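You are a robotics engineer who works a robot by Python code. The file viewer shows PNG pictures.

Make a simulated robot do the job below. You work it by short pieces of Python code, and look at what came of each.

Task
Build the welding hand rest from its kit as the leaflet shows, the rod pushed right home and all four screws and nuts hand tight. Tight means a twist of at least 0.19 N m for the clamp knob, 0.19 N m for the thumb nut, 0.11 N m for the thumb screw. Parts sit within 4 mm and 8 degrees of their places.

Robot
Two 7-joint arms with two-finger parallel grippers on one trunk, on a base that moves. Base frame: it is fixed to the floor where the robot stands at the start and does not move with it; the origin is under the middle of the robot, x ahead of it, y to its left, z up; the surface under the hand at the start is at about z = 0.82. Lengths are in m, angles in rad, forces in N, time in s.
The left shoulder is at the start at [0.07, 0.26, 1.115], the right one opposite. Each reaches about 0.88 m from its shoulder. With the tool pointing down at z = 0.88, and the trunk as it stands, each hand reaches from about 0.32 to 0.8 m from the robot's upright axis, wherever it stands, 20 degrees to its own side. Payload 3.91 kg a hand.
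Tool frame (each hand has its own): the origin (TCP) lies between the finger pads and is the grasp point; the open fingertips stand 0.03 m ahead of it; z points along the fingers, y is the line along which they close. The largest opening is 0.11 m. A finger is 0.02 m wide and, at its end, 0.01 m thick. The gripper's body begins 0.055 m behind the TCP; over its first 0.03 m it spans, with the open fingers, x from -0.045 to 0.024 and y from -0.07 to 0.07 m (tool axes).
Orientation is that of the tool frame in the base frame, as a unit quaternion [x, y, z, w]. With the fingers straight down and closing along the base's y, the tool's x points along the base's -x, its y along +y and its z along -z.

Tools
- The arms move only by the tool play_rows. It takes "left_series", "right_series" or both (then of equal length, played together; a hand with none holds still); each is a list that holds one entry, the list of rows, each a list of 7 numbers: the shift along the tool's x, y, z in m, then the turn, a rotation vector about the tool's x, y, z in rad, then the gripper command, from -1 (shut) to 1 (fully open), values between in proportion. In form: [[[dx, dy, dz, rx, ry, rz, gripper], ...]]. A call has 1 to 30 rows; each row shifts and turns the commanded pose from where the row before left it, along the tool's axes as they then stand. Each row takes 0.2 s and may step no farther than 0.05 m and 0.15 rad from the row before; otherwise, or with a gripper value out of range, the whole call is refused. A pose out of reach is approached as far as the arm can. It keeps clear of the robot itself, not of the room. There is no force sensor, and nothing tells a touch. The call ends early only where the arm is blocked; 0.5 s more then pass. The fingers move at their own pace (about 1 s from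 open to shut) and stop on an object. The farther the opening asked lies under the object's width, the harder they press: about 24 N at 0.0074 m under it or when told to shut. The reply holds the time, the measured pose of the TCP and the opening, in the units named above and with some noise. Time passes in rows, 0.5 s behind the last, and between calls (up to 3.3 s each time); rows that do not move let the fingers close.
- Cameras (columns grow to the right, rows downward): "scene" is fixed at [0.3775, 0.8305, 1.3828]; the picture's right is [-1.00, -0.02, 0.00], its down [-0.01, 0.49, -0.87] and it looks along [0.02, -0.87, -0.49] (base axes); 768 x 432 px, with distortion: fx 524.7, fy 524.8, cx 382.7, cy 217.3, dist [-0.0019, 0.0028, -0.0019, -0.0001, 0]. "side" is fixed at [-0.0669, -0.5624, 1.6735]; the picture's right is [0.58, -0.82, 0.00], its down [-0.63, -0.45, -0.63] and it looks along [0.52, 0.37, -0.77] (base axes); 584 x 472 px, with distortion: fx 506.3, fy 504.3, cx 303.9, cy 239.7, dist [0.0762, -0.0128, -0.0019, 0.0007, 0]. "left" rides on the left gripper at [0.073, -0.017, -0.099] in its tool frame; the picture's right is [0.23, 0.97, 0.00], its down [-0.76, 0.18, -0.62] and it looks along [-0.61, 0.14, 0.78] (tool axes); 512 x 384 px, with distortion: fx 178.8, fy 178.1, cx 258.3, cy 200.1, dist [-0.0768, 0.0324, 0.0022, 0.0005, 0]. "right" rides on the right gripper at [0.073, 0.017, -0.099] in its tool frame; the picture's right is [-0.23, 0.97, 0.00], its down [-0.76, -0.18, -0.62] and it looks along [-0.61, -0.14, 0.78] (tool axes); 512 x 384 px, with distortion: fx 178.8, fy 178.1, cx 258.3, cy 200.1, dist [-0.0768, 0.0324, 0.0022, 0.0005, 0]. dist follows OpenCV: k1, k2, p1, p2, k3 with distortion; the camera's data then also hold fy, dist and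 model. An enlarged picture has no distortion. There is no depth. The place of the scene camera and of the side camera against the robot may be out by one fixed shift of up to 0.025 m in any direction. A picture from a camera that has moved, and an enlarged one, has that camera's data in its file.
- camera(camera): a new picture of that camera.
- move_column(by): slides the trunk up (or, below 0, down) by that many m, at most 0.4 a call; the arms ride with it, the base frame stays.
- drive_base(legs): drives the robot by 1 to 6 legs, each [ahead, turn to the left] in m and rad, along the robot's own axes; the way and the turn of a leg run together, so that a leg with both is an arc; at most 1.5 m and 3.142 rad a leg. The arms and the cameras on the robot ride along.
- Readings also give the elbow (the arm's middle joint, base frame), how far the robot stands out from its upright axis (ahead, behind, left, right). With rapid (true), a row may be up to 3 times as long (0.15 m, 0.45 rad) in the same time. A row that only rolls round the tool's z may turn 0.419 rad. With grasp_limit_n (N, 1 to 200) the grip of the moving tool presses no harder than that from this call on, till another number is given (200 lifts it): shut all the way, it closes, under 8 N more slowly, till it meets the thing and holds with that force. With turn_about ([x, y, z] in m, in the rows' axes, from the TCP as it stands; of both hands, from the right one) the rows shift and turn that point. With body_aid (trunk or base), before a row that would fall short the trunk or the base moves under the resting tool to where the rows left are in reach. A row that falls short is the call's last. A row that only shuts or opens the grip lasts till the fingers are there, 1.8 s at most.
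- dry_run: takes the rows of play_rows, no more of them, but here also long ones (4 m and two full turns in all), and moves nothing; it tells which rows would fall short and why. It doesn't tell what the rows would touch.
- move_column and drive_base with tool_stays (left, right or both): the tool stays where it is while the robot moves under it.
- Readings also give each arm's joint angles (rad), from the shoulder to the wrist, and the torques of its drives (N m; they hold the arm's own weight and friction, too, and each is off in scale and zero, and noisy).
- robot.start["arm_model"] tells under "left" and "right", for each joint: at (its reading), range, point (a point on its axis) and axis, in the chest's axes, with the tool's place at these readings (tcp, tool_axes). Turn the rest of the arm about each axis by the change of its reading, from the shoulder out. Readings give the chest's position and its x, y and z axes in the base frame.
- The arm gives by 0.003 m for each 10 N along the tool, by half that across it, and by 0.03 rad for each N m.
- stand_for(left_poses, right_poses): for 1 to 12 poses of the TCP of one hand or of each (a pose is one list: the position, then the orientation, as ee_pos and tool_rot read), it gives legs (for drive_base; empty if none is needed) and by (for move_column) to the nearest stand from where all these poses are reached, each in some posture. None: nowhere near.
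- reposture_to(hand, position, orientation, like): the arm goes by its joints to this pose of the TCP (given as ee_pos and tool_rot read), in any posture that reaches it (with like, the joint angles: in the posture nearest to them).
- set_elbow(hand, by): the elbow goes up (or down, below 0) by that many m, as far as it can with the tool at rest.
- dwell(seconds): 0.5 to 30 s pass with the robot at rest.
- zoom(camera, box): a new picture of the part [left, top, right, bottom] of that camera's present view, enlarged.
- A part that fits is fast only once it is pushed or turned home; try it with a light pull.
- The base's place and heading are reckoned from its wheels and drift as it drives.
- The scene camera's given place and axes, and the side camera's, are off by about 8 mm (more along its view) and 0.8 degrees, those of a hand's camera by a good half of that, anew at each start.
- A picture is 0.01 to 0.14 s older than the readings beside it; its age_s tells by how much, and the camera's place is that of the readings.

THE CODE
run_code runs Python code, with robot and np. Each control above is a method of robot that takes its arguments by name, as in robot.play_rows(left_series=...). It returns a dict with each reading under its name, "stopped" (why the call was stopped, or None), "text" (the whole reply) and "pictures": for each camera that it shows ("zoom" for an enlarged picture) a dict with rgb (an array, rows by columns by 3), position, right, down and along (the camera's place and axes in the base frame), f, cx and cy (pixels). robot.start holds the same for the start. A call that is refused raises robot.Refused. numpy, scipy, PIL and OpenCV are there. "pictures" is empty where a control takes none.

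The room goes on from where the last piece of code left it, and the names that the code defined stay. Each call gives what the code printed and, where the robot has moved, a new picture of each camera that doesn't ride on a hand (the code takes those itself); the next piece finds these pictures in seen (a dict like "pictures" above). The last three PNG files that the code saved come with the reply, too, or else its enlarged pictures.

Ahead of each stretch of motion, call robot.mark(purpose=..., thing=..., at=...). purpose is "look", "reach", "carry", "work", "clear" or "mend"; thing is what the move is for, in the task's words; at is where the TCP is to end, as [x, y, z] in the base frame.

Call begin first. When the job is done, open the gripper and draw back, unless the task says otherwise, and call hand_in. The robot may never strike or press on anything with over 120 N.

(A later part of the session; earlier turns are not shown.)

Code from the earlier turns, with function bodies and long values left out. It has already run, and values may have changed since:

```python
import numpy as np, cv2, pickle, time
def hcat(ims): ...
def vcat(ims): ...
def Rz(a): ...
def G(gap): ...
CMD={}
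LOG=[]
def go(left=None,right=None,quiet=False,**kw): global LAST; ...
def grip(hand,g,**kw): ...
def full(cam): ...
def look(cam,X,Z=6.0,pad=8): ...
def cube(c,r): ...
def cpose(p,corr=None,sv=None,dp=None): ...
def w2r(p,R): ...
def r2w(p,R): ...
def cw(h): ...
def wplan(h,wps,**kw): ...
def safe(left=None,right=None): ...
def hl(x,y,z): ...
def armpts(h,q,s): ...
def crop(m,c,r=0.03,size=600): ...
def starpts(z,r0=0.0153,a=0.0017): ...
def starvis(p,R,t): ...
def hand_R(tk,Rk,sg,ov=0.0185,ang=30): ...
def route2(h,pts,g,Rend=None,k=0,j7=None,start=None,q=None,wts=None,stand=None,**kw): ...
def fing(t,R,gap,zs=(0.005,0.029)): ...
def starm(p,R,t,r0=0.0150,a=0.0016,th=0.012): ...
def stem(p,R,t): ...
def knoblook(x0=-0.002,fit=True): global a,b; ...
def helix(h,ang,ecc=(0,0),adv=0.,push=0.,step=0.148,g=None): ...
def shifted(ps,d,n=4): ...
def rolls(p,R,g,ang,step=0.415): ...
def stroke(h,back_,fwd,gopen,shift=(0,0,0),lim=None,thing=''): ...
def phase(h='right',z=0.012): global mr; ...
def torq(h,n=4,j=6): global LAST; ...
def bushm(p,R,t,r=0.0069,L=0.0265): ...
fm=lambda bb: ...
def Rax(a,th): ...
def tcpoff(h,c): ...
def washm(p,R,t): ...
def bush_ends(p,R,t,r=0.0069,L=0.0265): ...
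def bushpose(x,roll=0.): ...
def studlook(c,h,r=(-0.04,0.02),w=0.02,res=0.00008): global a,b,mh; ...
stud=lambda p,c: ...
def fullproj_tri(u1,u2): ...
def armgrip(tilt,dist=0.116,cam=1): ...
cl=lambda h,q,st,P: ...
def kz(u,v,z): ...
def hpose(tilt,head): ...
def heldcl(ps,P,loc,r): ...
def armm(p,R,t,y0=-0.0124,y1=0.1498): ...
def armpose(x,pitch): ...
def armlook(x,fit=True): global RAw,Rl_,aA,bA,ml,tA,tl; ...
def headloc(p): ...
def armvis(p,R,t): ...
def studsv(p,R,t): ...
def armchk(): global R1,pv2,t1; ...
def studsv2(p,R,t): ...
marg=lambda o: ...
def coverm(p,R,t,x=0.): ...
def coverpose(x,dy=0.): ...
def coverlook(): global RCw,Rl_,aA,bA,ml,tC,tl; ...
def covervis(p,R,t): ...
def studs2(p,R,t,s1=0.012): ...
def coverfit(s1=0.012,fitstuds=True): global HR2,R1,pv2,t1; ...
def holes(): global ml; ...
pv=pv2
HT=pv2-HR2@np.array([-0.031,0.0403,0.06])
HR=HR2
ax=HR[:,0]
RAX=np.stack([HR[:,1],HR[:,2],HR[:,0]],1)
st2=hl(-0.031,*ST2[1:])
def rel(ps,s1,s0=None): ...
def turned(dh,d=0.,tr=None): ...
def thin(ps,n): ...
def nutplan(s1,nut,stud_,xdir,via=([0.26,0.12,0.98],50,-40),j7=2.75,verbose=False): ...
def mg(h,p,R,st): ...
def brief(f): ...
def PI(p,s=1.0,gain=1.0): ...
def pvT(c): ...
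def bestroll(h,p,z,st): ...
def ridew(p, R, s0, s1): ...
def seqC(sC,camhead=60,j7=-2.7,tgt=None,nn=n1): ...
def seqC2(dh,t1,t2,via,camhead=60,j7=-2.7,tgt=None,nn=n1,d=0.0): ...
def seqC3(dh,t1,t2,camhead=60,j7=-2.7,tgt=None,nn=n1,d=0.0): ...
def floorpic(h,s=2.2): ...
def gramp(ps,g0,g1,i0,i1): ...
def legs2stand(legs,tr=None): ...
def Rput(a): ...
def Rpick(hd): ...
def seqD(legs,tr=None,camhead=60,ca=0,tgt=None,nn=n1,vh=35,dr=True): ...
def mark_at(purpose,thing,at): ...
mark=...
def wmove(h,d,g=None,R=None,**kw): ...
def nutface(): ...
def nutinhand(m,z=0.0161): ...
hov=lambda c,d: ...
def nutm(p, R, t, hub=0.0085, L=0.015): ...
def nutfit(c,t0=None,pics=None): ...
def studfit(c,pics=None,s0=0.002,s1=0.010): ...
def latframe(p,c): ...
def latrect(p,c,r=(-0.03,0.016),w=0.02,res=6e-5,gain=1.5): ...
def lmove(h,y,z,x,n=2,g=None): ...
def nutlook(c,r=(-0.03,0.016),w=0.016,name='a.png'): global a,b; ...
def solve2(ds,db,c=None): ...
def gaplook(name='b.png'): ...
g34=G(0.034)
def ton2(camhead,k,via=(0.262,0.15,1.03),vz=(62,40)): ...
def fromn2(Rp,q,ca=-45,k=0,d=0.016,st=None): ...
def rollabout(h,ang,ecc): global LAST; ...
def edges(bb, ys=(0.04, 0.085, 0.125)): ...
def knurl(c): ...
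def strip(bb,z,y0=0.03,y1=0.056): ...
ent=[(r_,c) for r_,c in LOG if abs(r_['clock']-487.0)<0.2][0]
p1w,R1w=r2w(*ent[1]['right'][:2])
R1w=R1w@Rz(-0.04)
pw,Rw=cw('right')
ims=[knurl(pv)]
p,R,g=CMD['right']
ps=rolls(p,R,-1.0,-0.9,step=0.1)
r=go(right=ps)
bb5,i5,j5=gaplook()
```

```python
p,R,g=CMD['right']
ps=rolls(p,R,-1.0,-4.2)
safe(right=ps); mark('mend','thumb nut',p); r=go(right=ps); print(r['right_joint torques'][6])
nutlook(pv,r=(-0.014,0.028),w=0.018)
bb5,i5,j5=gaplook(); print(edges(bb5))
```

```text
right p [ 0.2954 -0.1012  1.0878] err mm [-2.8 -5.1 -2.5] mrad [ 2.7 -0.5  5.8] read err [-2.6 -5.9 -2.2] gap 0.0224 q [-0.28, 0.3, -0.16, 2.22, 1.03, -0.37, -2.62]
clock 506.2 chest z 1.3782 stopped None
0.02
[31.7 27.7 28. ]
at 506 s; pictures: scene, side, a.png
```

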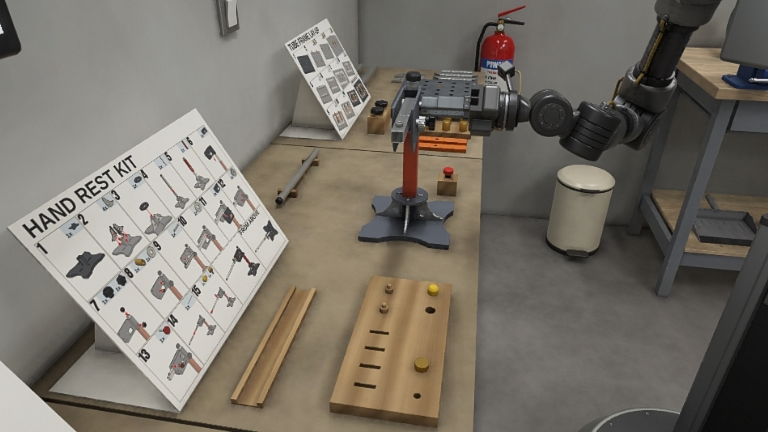

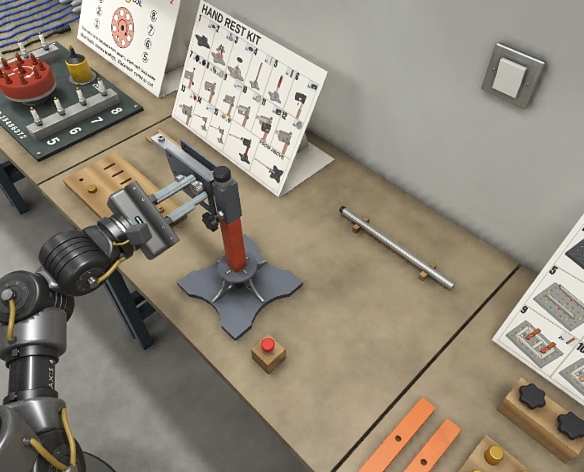

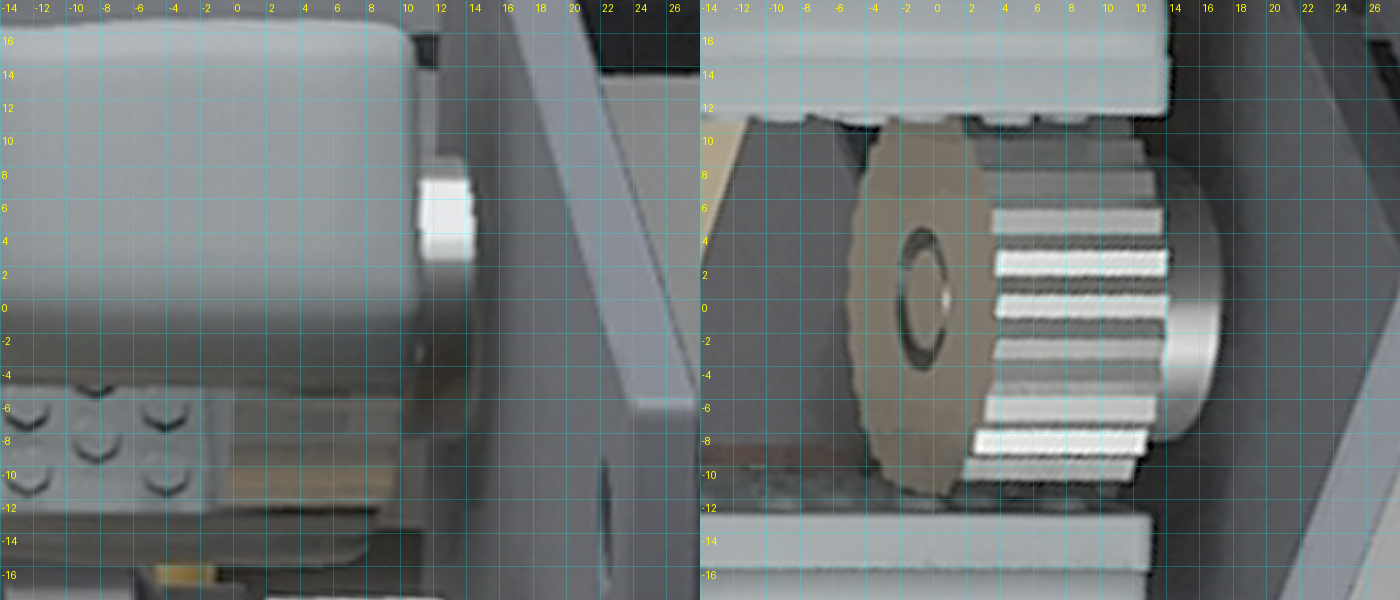

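```python
def mstroke(h,back_,fwd,gopen,shift=(0,0,0),lim=12,thing='thumb nut',purpose='mend'):
    p,R,g=CMD[h]; go_=G(gopen)
    ps=[(p,R,go_)]
    if np.any(shift): p=p+R@np.asarray(shift,float); ps.append((p,R,go_))
    ps+=rolls(p,R,go_,-back_); R=ps[-1][1]; ps.append((p,R,-1.0)); ps+=rolls(p,R,-1.0,fwd)
    safe(**{h:ps}); mark(purpose,thing,p); r=go(**{h:ps},grasp_limit_n=lim); print('T7',r[h+'_joint torques'][6]); return r
ims=[]
for k in range(3):
    r=mstroke('right',-5.39,-5.39,0.034,shift=(0,0,-0.0012))
    ims.append(nutlook(pv,r=(-0.012,0.024),w=0.012))
vcat(ims).save('a.png')
```

```text
right p [ 0.294  -0.1008  1.0878] err mm [-3.  -5.  -2.6] mrad [ 0.5 -3.4  6.4] read err [-1.7 -5.2 -2.7] gap 0.0226 q [-0.28, 0.3, -0.16, 2.22, 1.03, -0.37, -2.63]
clock 513.9 chest z 1.3772 stopped None
T7 0.02
right p [ 0.2918 -0.101   1.0863] err mm [-4.  -5.4 -4.1] mrad [-2.9 -5.  10.7] read err [-2.9 -6.2 -2.9] gap 0.0226 q [-0.29, 0.3, -0.15, 2.22, 1.02, -0.36, -2.63]
clock 521.4 chest z 1.3772 stopped None
T7 0.06
right p [ 0.2919 -0.1004  1.088 ] err mm [-2.7 -5.  -2.4] mrad [-2.1 -4.3  6.8] read err [-3.1 -6.3 -2.8] gap 0.0224 q [-0.29, 0.29, -0.15, 2.22, 1.02, -0.36, -2.64]
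clock 529.0 chest z 1.3771 stopped None
T7 0.13
at 529 s; pictures: scene, side, a.png
```

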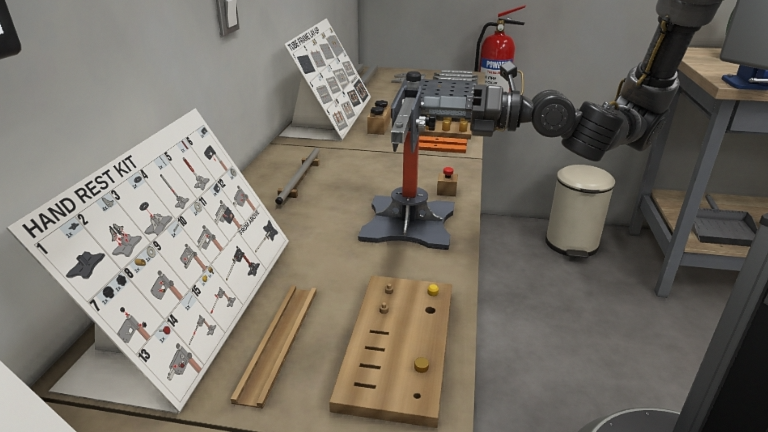

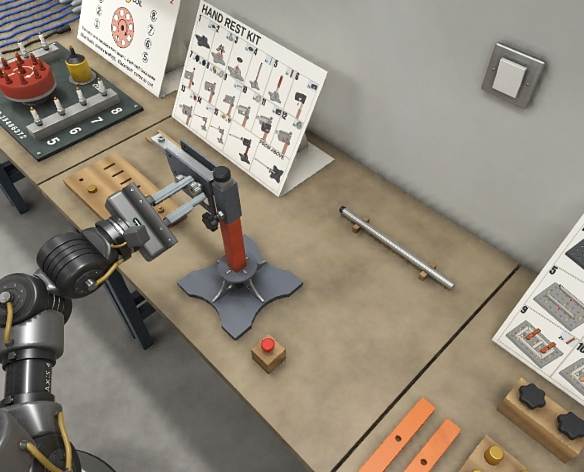

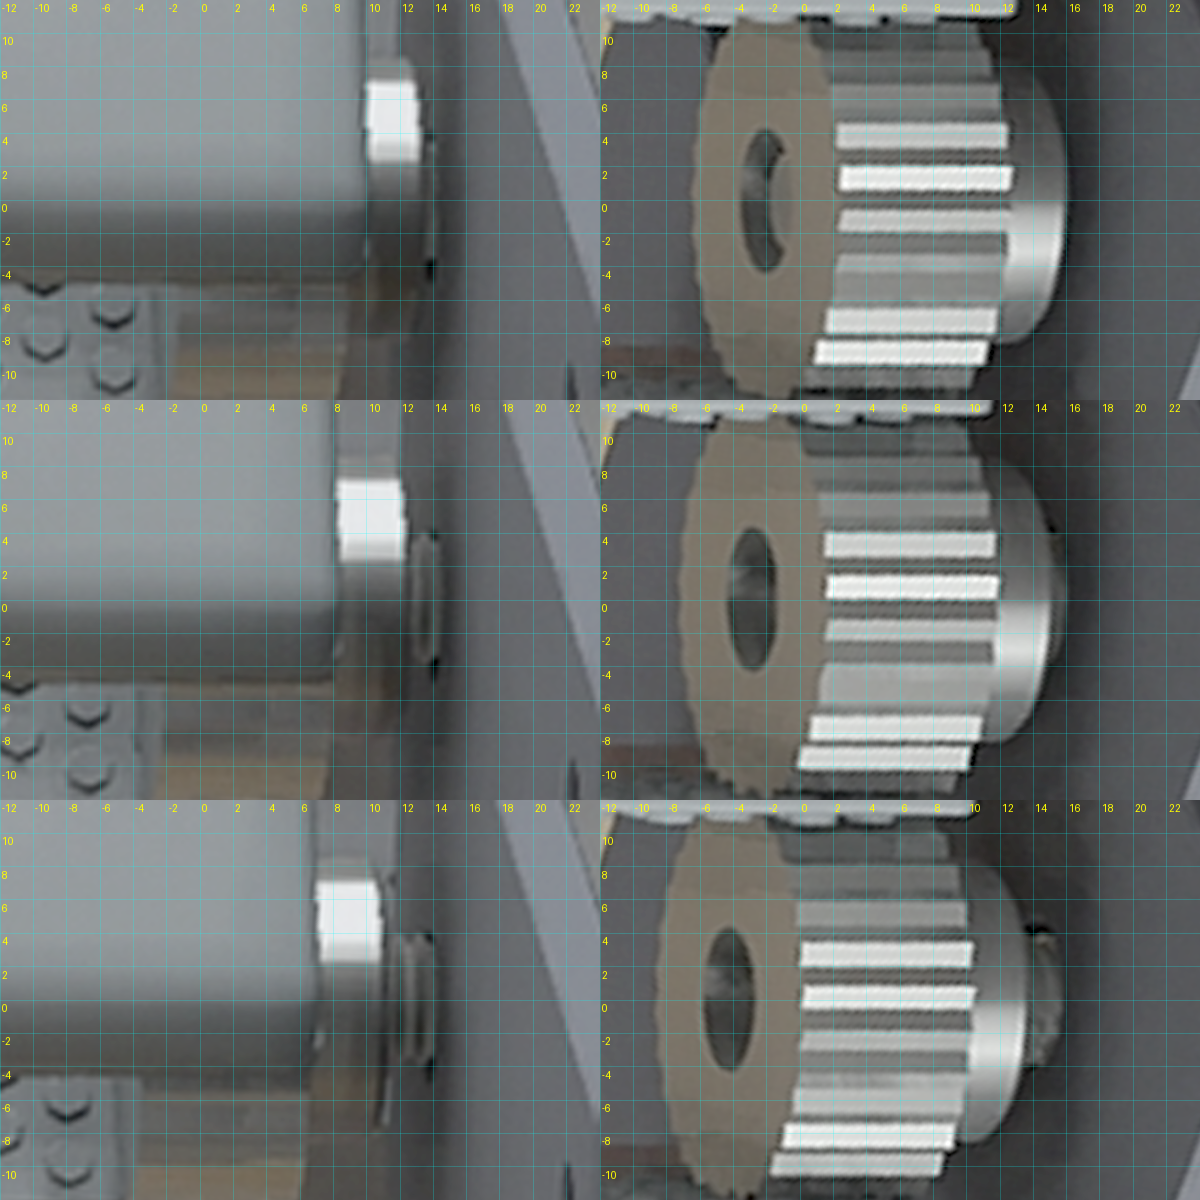

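```python
ims=[]
r=mstroke('right',-5.39,-5.39,0.034,shift=(0,0,-0.0005))
ims.append(nutlook(pv,r=(-0.014,0.024),w=0.012))
ps=lmove('right',0,0,-2.5,n=1); mark('mend','thumb nut',ps[-1][0]); r=go(right=ps)
ims.append(nutlook(pv,r=(-0.014,0.024),w=0.012))
vcat(ims).save('a.png')
```

```text
right p [ 0.2923 -0.1005  1.0864] err mm [-1.9 -5.2 -4. ] mrad [-1.6 -6.3  6.3] read err [-1.7 -5.3 -2.4] gap 0.0224 q [-0.3, 0.29, -0.15, 2.22, 1.02, -0.35, -2.63]
clock 536.5 chest z 1.3779 stopped None
T7 0.06
right p [ 0.2915 -0.1005  1.0869] err mm [-0.2 -5.7 -3.4] mrad [ -0.8 -10.1   6.8] read err [-0.2 -5.2 -3.8] gap 0.0225 q [-0.3, 0.29, -0.15, 2.22, 1.02, -0.35, -2.63]
clock 536.9 chest z 1.3771 stopped None
at 537 s; pictures: scene, side, a.png
```

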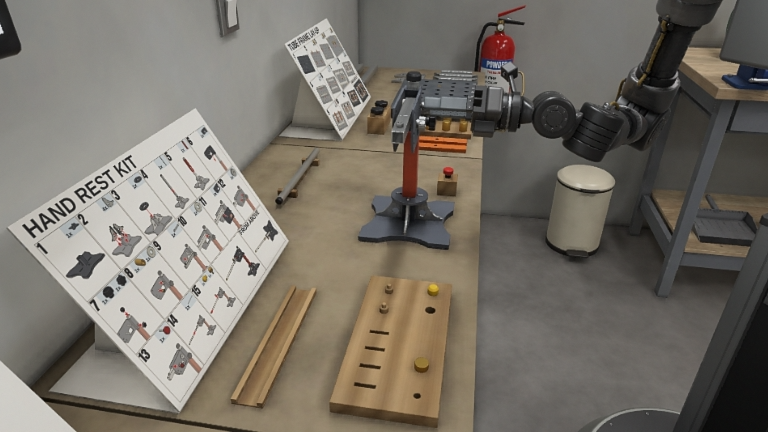

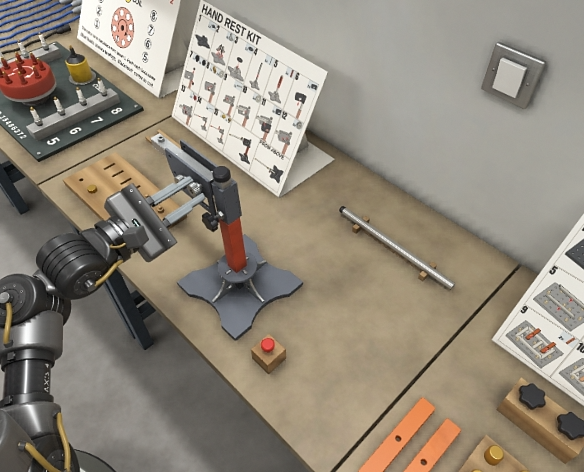

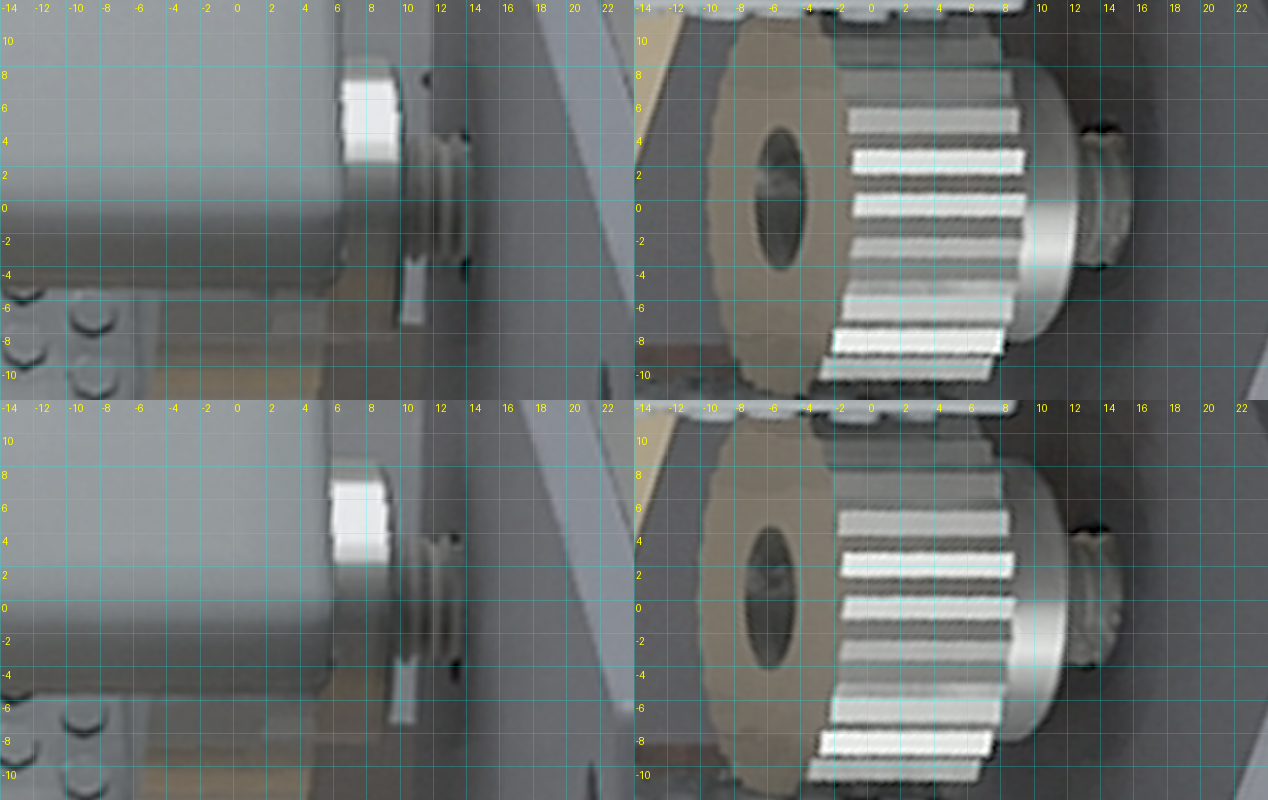

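```python
ims=[]
r=mstroke('right',-5.39,-5.39,0.034,shift=(0,0,0.0025))
ims.append(nutlook(pv,r=(-0.018,0.020),w=0.012))
ps=lmove('right',0,0,-3.5,n=2); mark('mend','thumb nut',ps[-1][0]); r=go(right=ps)
ims.append(nutlook(pv,r=(-0.018,0.020),w=0.012))
vcat(ims).save('a.png')
```

```text
right p [ 0.2928 -0.1005  1.0869] err mm [-1.4 -5.2 -3.5] mrad [-3.5 -7.6  8.4] read err [-1.2 -4.9 -3.4] gap 0.0225 q [-0.3, 0.3, -0.16, 2.22, 1.03, -0.35, -2.62]
clock 544.5 chest z 1.3766 stopped None
T7 0.11
right p [ 0.2884 -0.0999  1.0857] err mm [-2.4 -5.3 -4.7] mrad [ 1.4 -7.3  7.7] read err [-2.7 -5.  -3.4] gap 0.0225 q [-0.3, 0.29, -0.16, 2.23, 1.03, -0.35, -2.63]
clock 545.3 chest z 1.3759 stopped None
at 545 s; pictures: scene, side, a.png
```

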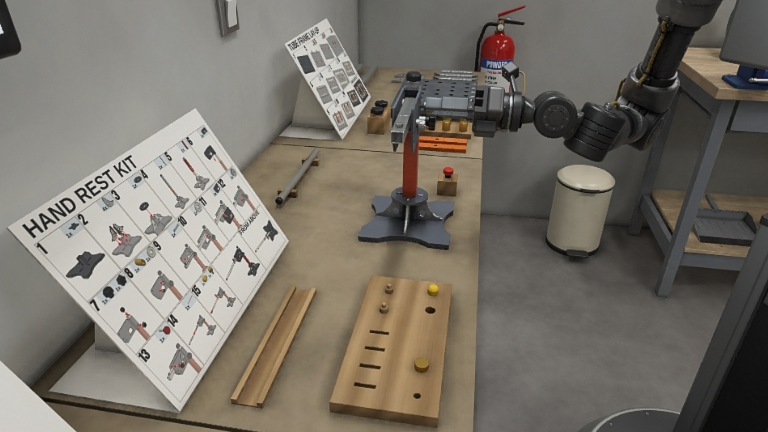

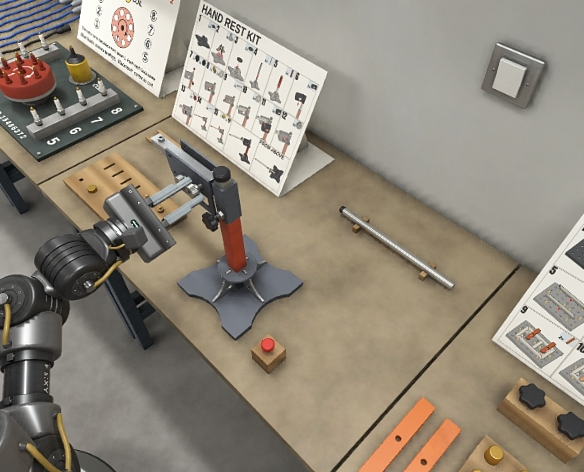

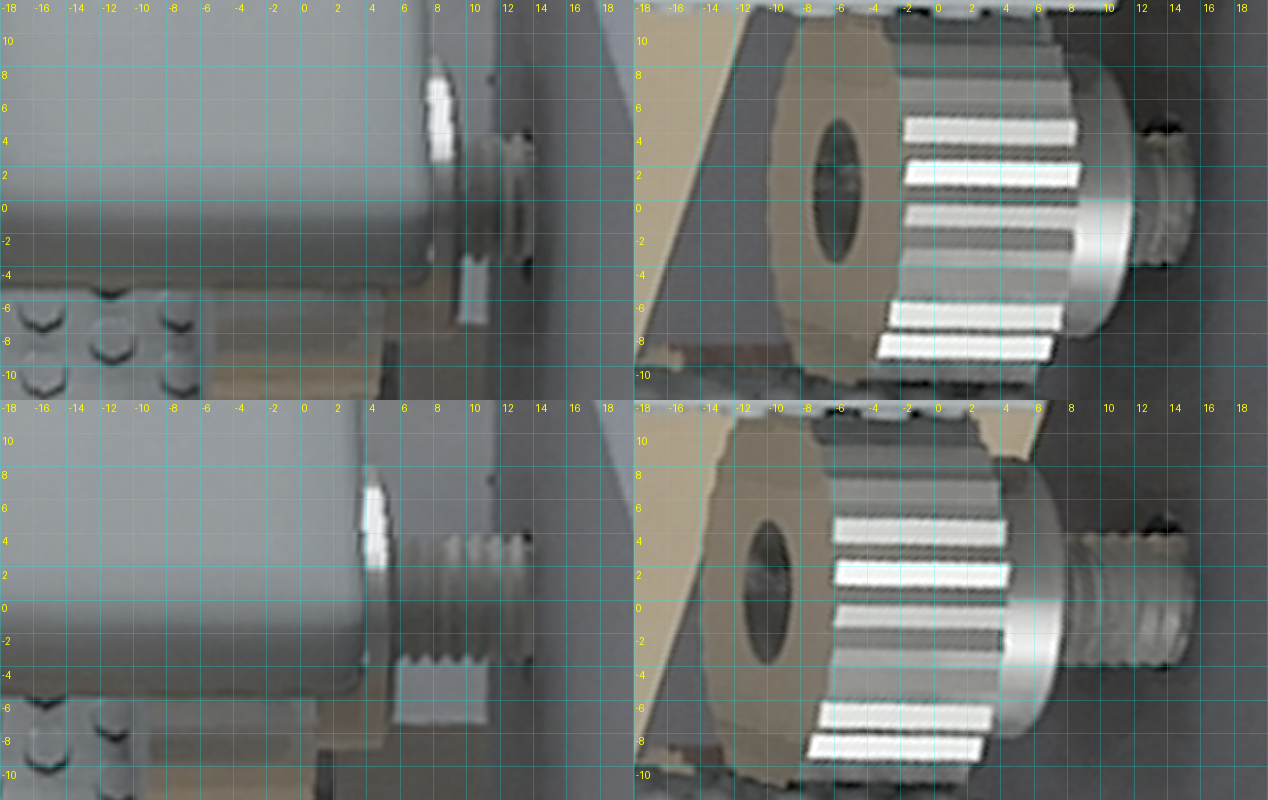

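```python
print(solve2(-0.45,0.5,pv))
ps=lmove('right',0.35,0.55,3.7,n=3); mark('mend','thumb nut',ps[-1][0]); r=go(right=ps)
nutlook(pv,r=(-0.018,0.024),w=0.014)
```

```text
[-0.18 -0.54]
right p [ 0.2928 -0.1002  1.0863] err mm [-1.6 -5.2 -4.6] mrad [ 1.2 -6.6  7.6] read err [-2.3 -6.2 -2.5] gap 0.0225 q [-0.29, 0.3, -0.16, 2.22, 1.03, -0.36, -2.63]
clock 546.4 chest z 1.3759 stopped None
at 546 s; pictures: scene, side, a.png
```

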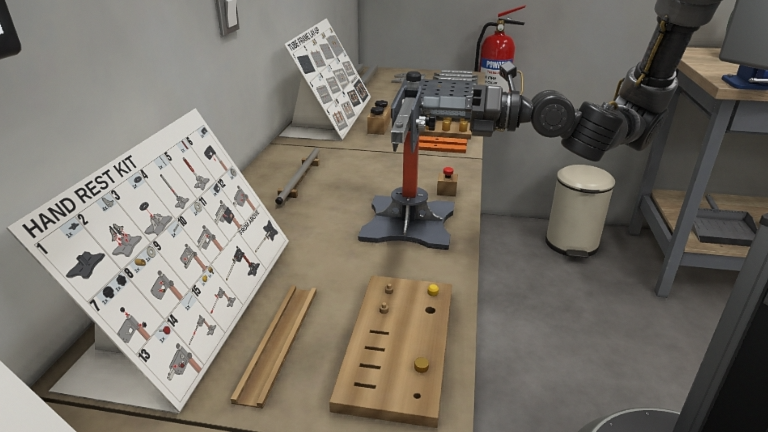

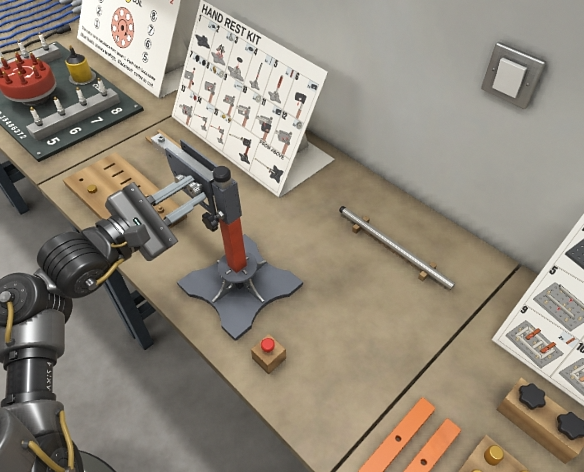

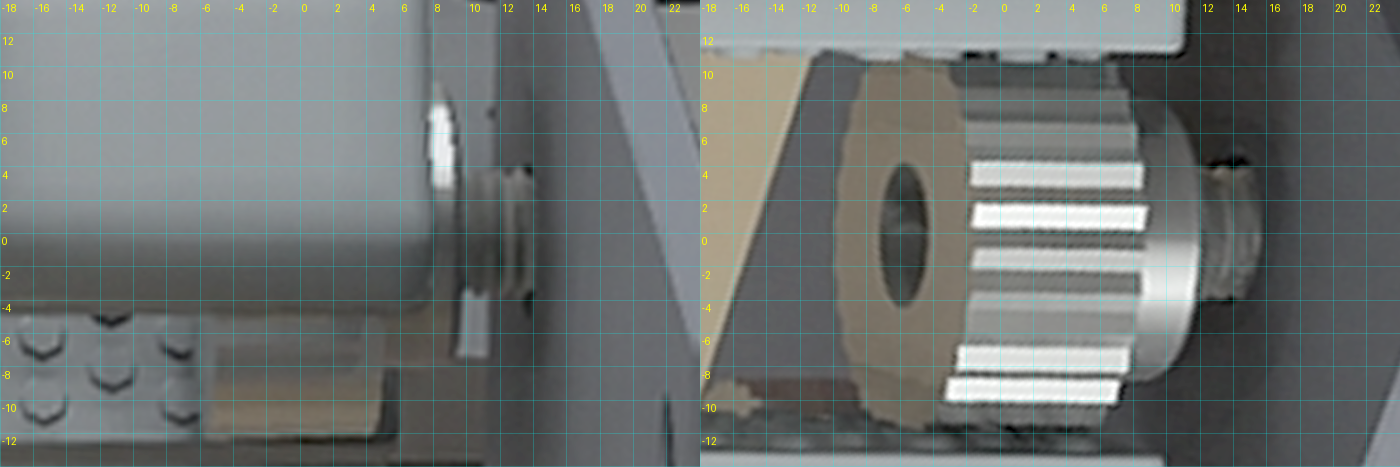

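```python
ps=lmove('right',0,-0.2,-0.8,n=1); mark('mend','thumb nut',ps[-1][0]); r=go(right=ps)
ims=[nutlook(pv,r=(-0.018,0.024),w=0.014)]
p,R,g=CMD['right']; ps=[]
d=w2r(ax,None)[0]-w2r(np.zeros(3),None)[0]
for k in range(3):
    ps+=rolls(p,R,-1.0,1.66 if k<2 else 2.0); R=ps[-1][1]
    if k<2: p=p+d*0.0004; ps.append((p,R,-1.0))
safe(right=ps); mark('mend','thumb nut',p); r=go(right=ps)
ims.append(nutlook(pv,r=(-0.018,0.024),w=0.014))
vcat(ims).save('a.png')
```

```text
right p [ 0.2918 -0.0992  1.0881] err mm [-1.9 -4.4 -2.6] mrad [ 1.3 -7.   8.7] read err [-1.7 -6.8 -2.2] gap 0.0225 q [-0.3, 0.3, -0.16, 2.22, 1.03, -0.35, -2.63]
clock 546.9 chest z 1.376 stopped None
right p [ 0.2926 -0.1005  1.087 ] err mm [-1.9 -5.5 -3.7] mrad [ 2.6 -5.1  4.6] read err [-0.8 -4.4 -2.6] gap 0.0225 q [-0.3, 0.18, -0.03, 2.22, 0.86, -0.35, 2.68]
clock 550.3 chest z 1.3758 stopped None
at 550 s; pictures: scene, side, a.png
```

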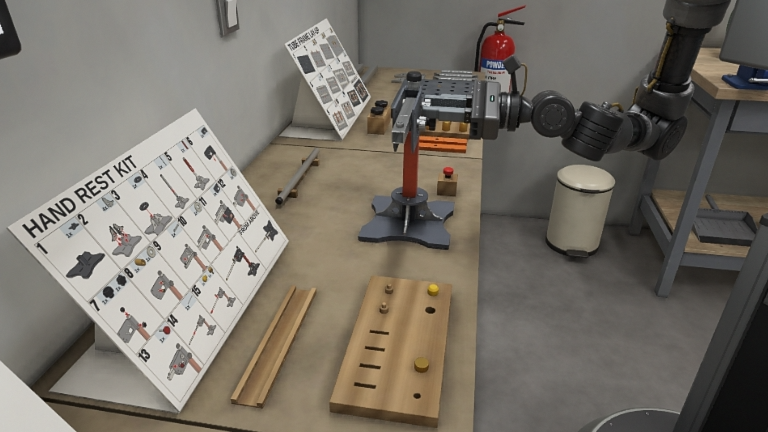

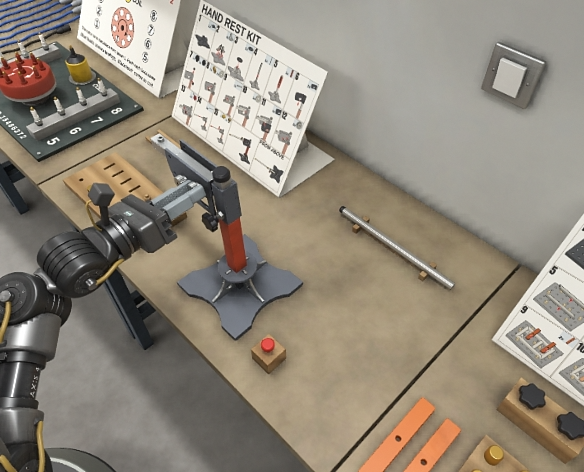

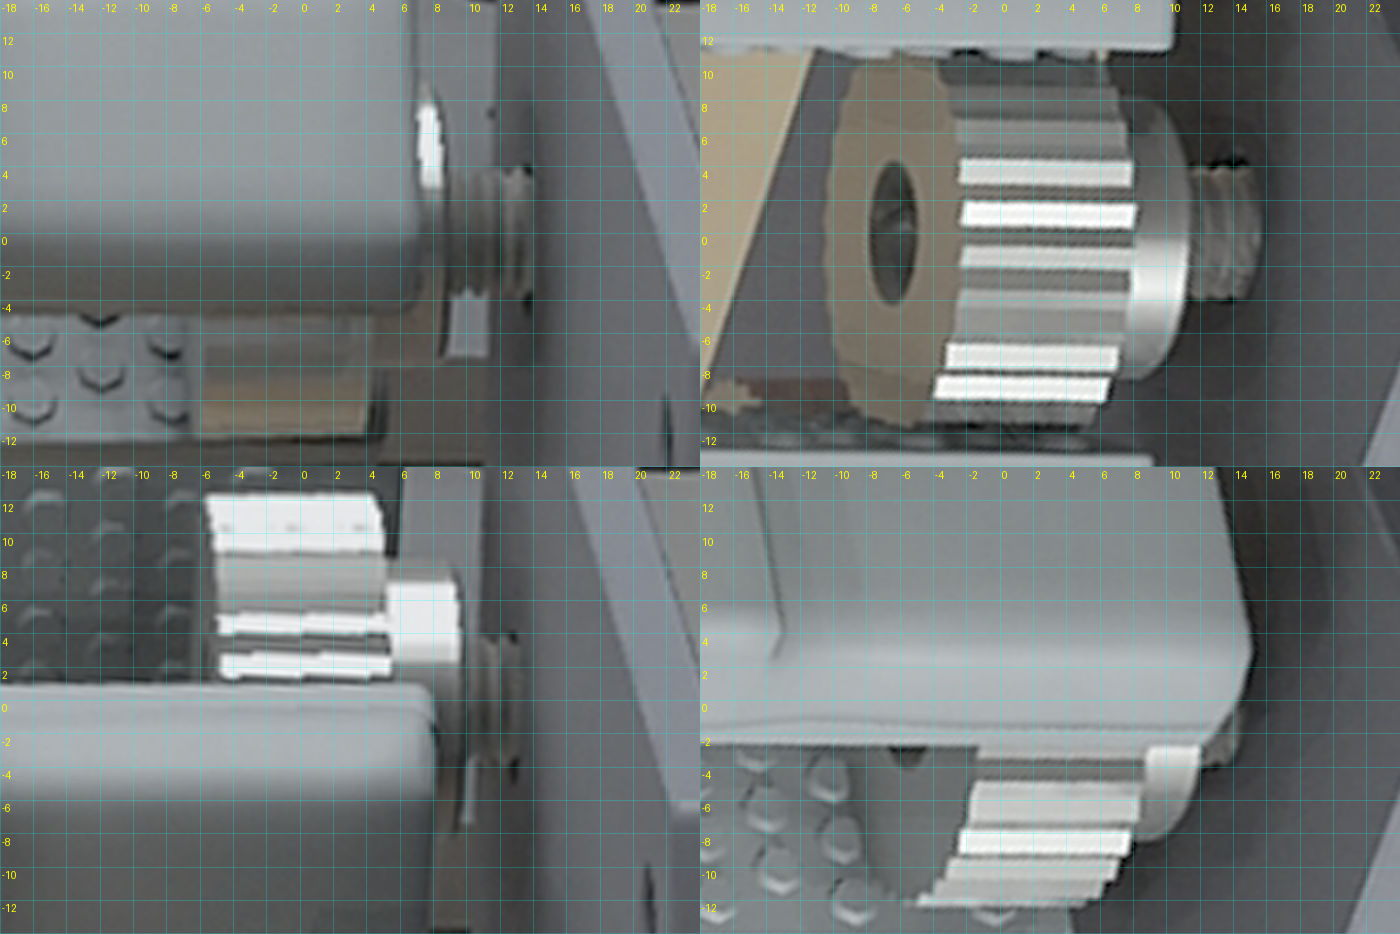

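```python
ims=[]
for k in range(3):
    r=mstroke('right',5.35 if k==0 else 5.39,5.39,0.034,shift=(0,0,0.001))
ims.append(nutlook(pv,r=(-0.012,0.026),w=0.014))
ims.append(nutlook(st2,r=(-0.012,0.026),w=0.014))
vcat(ims).save('a.png')
bb5,i5,j5=gaplook(); print(edges(bb5,(0.05,0.085,0.125)))
```

```text
right p [ 0.2934 -0.1005  1.086 ] err mm [-2.1 -5.3 -4.7] mrad [ 3.5 -9.6  6.1] read err [-1.7 -6.2 -3.5] gap 0.0231 q [-0.3, 0.18, -0.02, 2.22, 0.85, -0.35, 2.72]
clock 557.8 chest z 1.3759 stopped None
T7 0.14
right p [ 0.2939 -0.1001  1.0876] err mm [-2.5 -4.8 -3.2] mrad [-2.6 -6.5  8.6] read err [-2.3 -6.3 -2.6] gap 0.0238 q [-0.3, 0.18, -0.01, 2.22, 0.84, -0.35, 2.72]
clock 565.1 chest z 1.376 stopped None
T7 0.17
right p [ 0.2965 -0.1013  1.0866] err mm [-0.9 -5.7 -4.1] mrad [ 1.2 -2.8  5.5] read err [-0.5 -5.5 -3.1] gap 0.0241 q [-0.3, 0.18, -0.02, 2.22, 0.85, -0.36, 2.72]
clock 572.6 chest z 1.3759 stopped None
T7 0.15
[27.9 27.9 28.2]
at 573 s; pictures: scene, side, a.png
```

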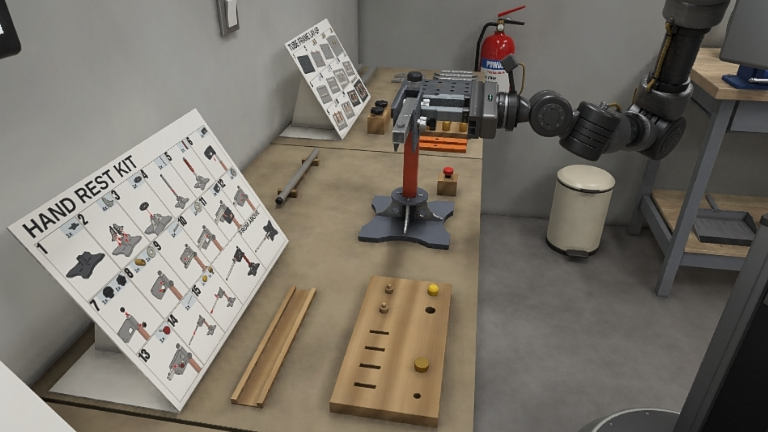

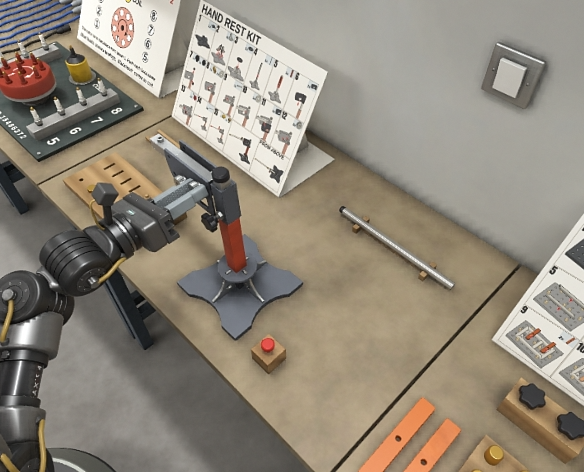

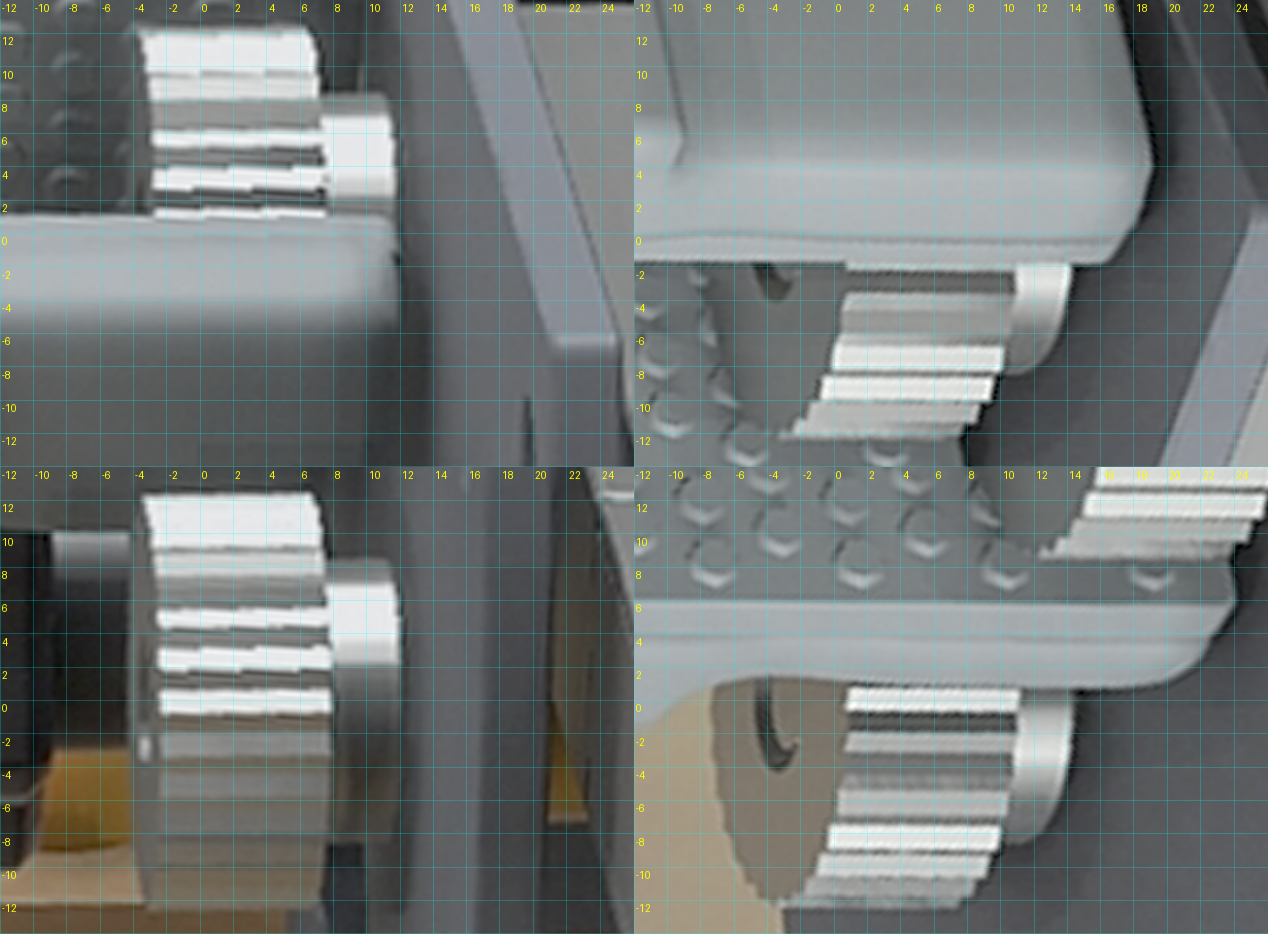

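```python
ent=[(r_,c) for r_,c in LOG if abs(r_['clock']-450.2)<0.2][0]
p2w,R2w=r2w(*ent[1]['right'][:2]); R2w=R2w@Rz(-np.pi/4-0.03); p2w=p2w-ax*0.0012
pw,Rw=cw('right')
mark('mend','thumb nut',CMD['right'][0]); grip('right',g34)
ps=wplan('right',[(pw-ax*0.022,Rw,g34,0.006),(p2w-ax*0.02,R2w,g34,0.006),(p2w,R2w,g34,0)],vmax=0.025)
print(np.round([RAX.T@(r2w(p,R)[0]-pw)*1000 for p,R,g in ps],1))
safe(right=ps); mark('mend','thumb nut',ps[-1][0]); r=go(right=ps)
ims=[knurl(st2)]
r=grip('right',-1.0,grasp_limit_n=200); print(r['right_joint torques'][6])
ims.append(knurl(st2))
p,R,g=CMD['right']; r=go(right=rolls(p,R,-1.0,0.105,step=0.055)); print(r['right_joint torques'][6])
ims.append(knurl(st2))
hcat(ims).save('a.png')
```

```text
right p [ 0.2971 -0.1007  1.0871] err mm [-0.3 -5.1 -3.6] mrad [ 2.6 -4.1  7. ] read err [-2.  -5.2 -3.2] gap 0.0341 q [-0.3, 0.18, -0.02, 2.22, 0.85, -0.36, 2.72]
clock 573.4 chest z 1.3759 stopped None
[[ -0.    0.   -9.4]
 [  4.2  -1.5 -21.9]
 [ 11.9  -4.3 -21.8]
 [ 19.6  -7.2 -21.7]
 [ 27.3 -10.  -21.6]
 [ 35.  -12.8 -21.5]
 [ 42.6 -15.5 -21.3]
 [ 44.  -16.1  -7.3]
 [ 44.  -16.1  -1.4]]
right p [ 0.3014 -0.0578  1.071 ] err mm [-2.5 -5.6 -3.1] mrad [ 3.3 -4.8  4.2] read err [-2.2 -6.1 -1.7] gap 0.0341 q [-0.22, 0.11, -0.1, 2.14, 0.9, -0.28, 1.93]
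clock 575.7 chest z 1.3755 stopped None
right p [ 0.3002 -0.0575  1.0698] err mm [-3.8 -5.3 -4.3] mrad [6.2 1.6 3.7] read err [-2.5 -6.5 -3.4] gap 0.0221 q [-0.22, 0.11, -0.1, 2.14, 0.9, -0.29, 1.93]
clock 577.0 chest z 1.377 stopped None
0.01
right p [ 0.3014 -0.0583  1.0717] err mm [-2.6 -6.1 -2.4] mrad [-5.9  1.   7.9] read err [-2.9 -5.6 -2.3] gap 0.0224 q [-0.22, 0.11, -0.09, 2.14, 0.89, -0.29, 2.02]
clock 577.8 chest z 1.3771 stopped None
0.53
at 578 s; pictures: scene, side, a.png
```

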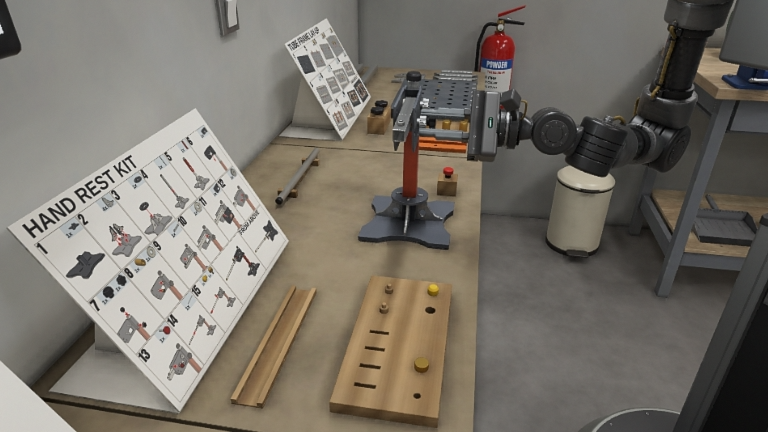

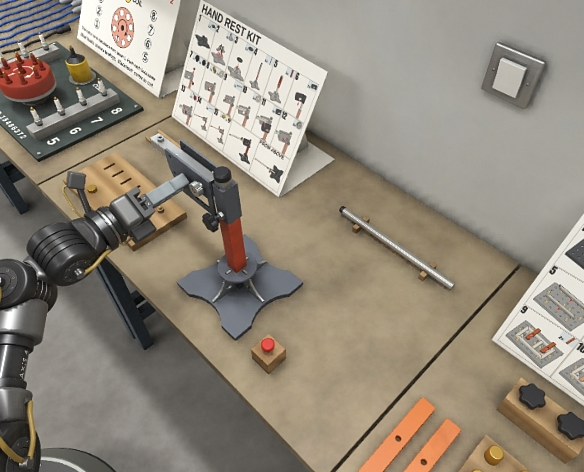

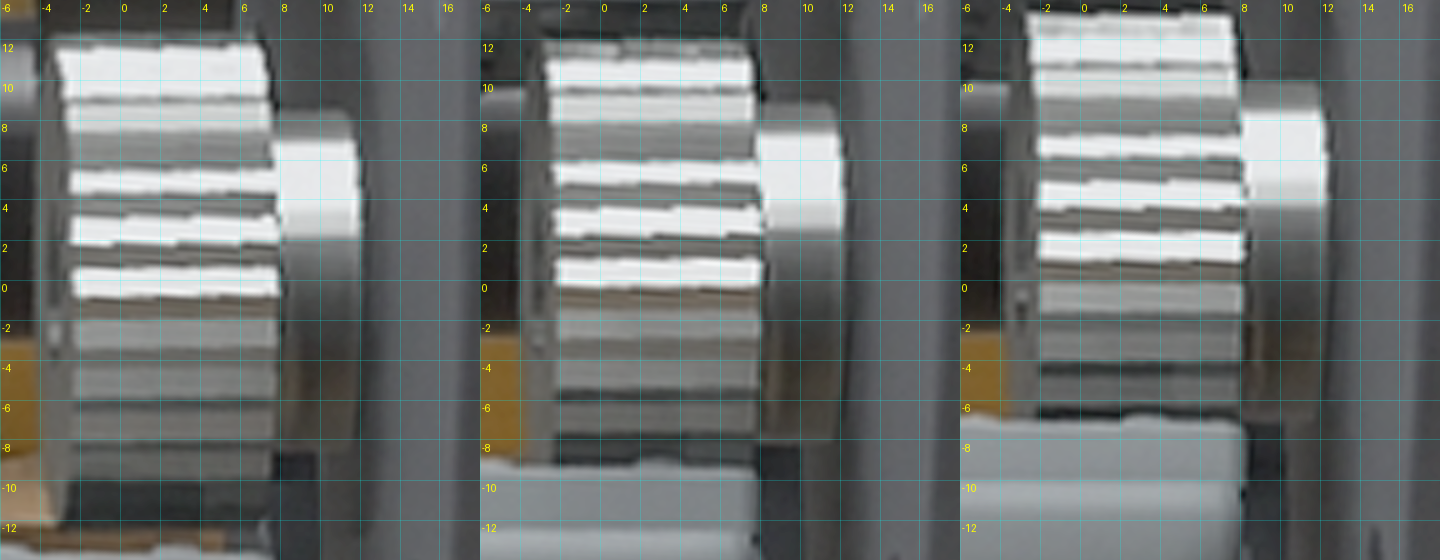

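```python
ent=[(r_,c) for r_,c in LOG if abs(r_['clock']-572.6)<0.2][0]
p1w,R1w=r2w(*ent[1]['right'][:2]); p1w=p1w-ax*0.0012
# pads were on a corner there (24.1 mm): flats lie 0.39 rad on either side
R1w=R1w@Rz(-0.39-np.pi/4)
pw,Rw=cw('right')
mark('mend','thumb nut',CMD['right'][0]); grip('right',g34)
ps=wplan('right',[(pw-ax*0.02,Rw,g34,0.006),(p1w-ax*0.02,R1w,g34,0.006),(p1w,R1w,g34,0)],vmax=0.025)
ps+=rolls(ps[-1][0],ps[-1][1],g34,-5*np.pi/4)
safe(right=ps); mark('mend','thumb nut',ps[-1][0]); r=go(right=ps)
r=grip('right',-1.0,grasp_limit_n=200)
p,R,g=CMD['right']; mark('work','thumb nut',p); r=go(right=rolls(p,R,-1.0,2.2,step=0.28)); print(r['right_joint torques'][6])
nutlook(pv,r=(-0.012,0.026),w=0.014)
bb5,i5,j5=gaplook(); print(edges(bb5,(0.05,0.085,0.125)))
```

```text
right p [ 0.3025 -0.0577  1.07  ] err mm [-1.4 -5.5 -4.1] mrad [ 2.2 -8.1  6.4] read err [-2.  -5.2 -2.5] gap 0.0344 q [-0.22, 0.11, -0.09, 2.13, 0.88, -0.28, 2.04]
clock 579.1 chest z 1.3773 stopped None
right p [ 0.2951 -0.1007  1.0857] err mm [-1.2 -5.4 -5. ] mrad [-1.  -2.2  5.5] read err [-1.5 -7.5 -3.8] gap 0.0344 q [-0.29, 0.3, -0.15, 2.22, 1.03, -0.36, -2.37]
clock 583.1 chest z 1.3775 stopped None
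right p [ 0.295  -0.1007  1.0861] err mm [-1.2 -5.3 -4.6] mrad [-1.6 -3.1  6.2] read err [-1.5 -7.4 -3.4] gap 0.0222 q [-0.29, 0.3, -0.15, 2.22, 1.03, -0.36, -2.37]
clock 583.9 chest z 1.3775 stopped None
right p [ 0.2954 -0.1006  1.0878] err mm [-0.8 -5.3 -2.9] mrad [ 4.9 -3.8  2.9] read err [-1.2 -7.5 -3.7] gap 0.0222 q [-0.29, 0.24, -0.1, 2.22, 0.96, -0.36, -0.18]
clock 586.5 chest z 1.3771 stopped None
0.02
[27.5 27.7 28. ]
at 587 s; pictures: scene, side, a.png
```

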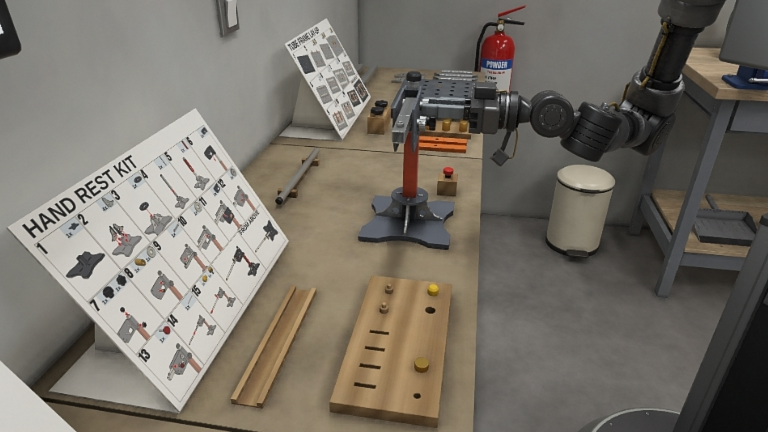

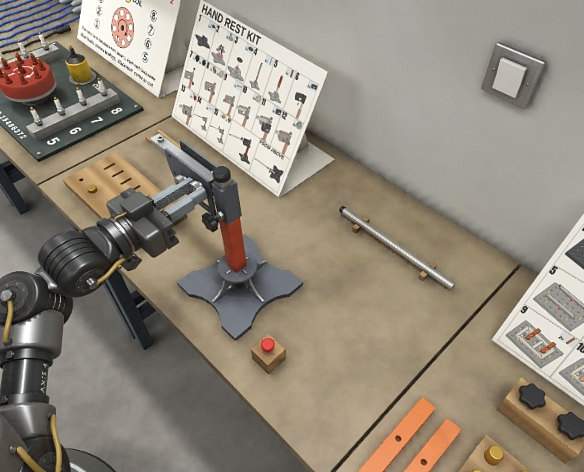

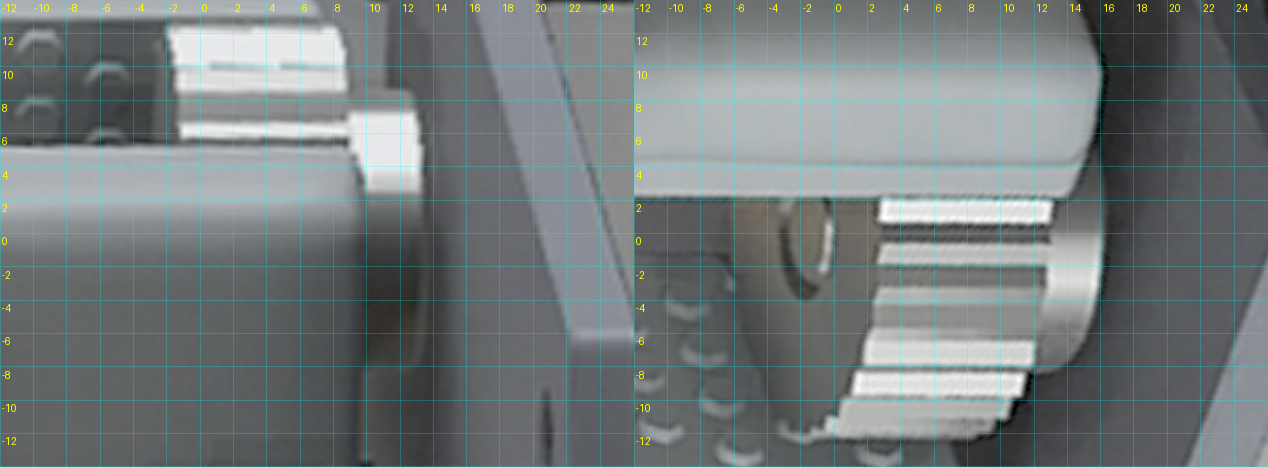

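```python
mh=look('right',cube(hl(-0.005,0.07,0.035),0.035),Z=5.0)
print(np.round(HR.T@(np.array(cpose(mh)[1])-HT)*1000,1))
PI(mh,1.3,2.2).save('a.png')
PI(full('right'),2,1.4).save('b.png')
```

```text
[-146.9   54.5   -9.5]
at 587 s; pictures: a.png, b.png
```

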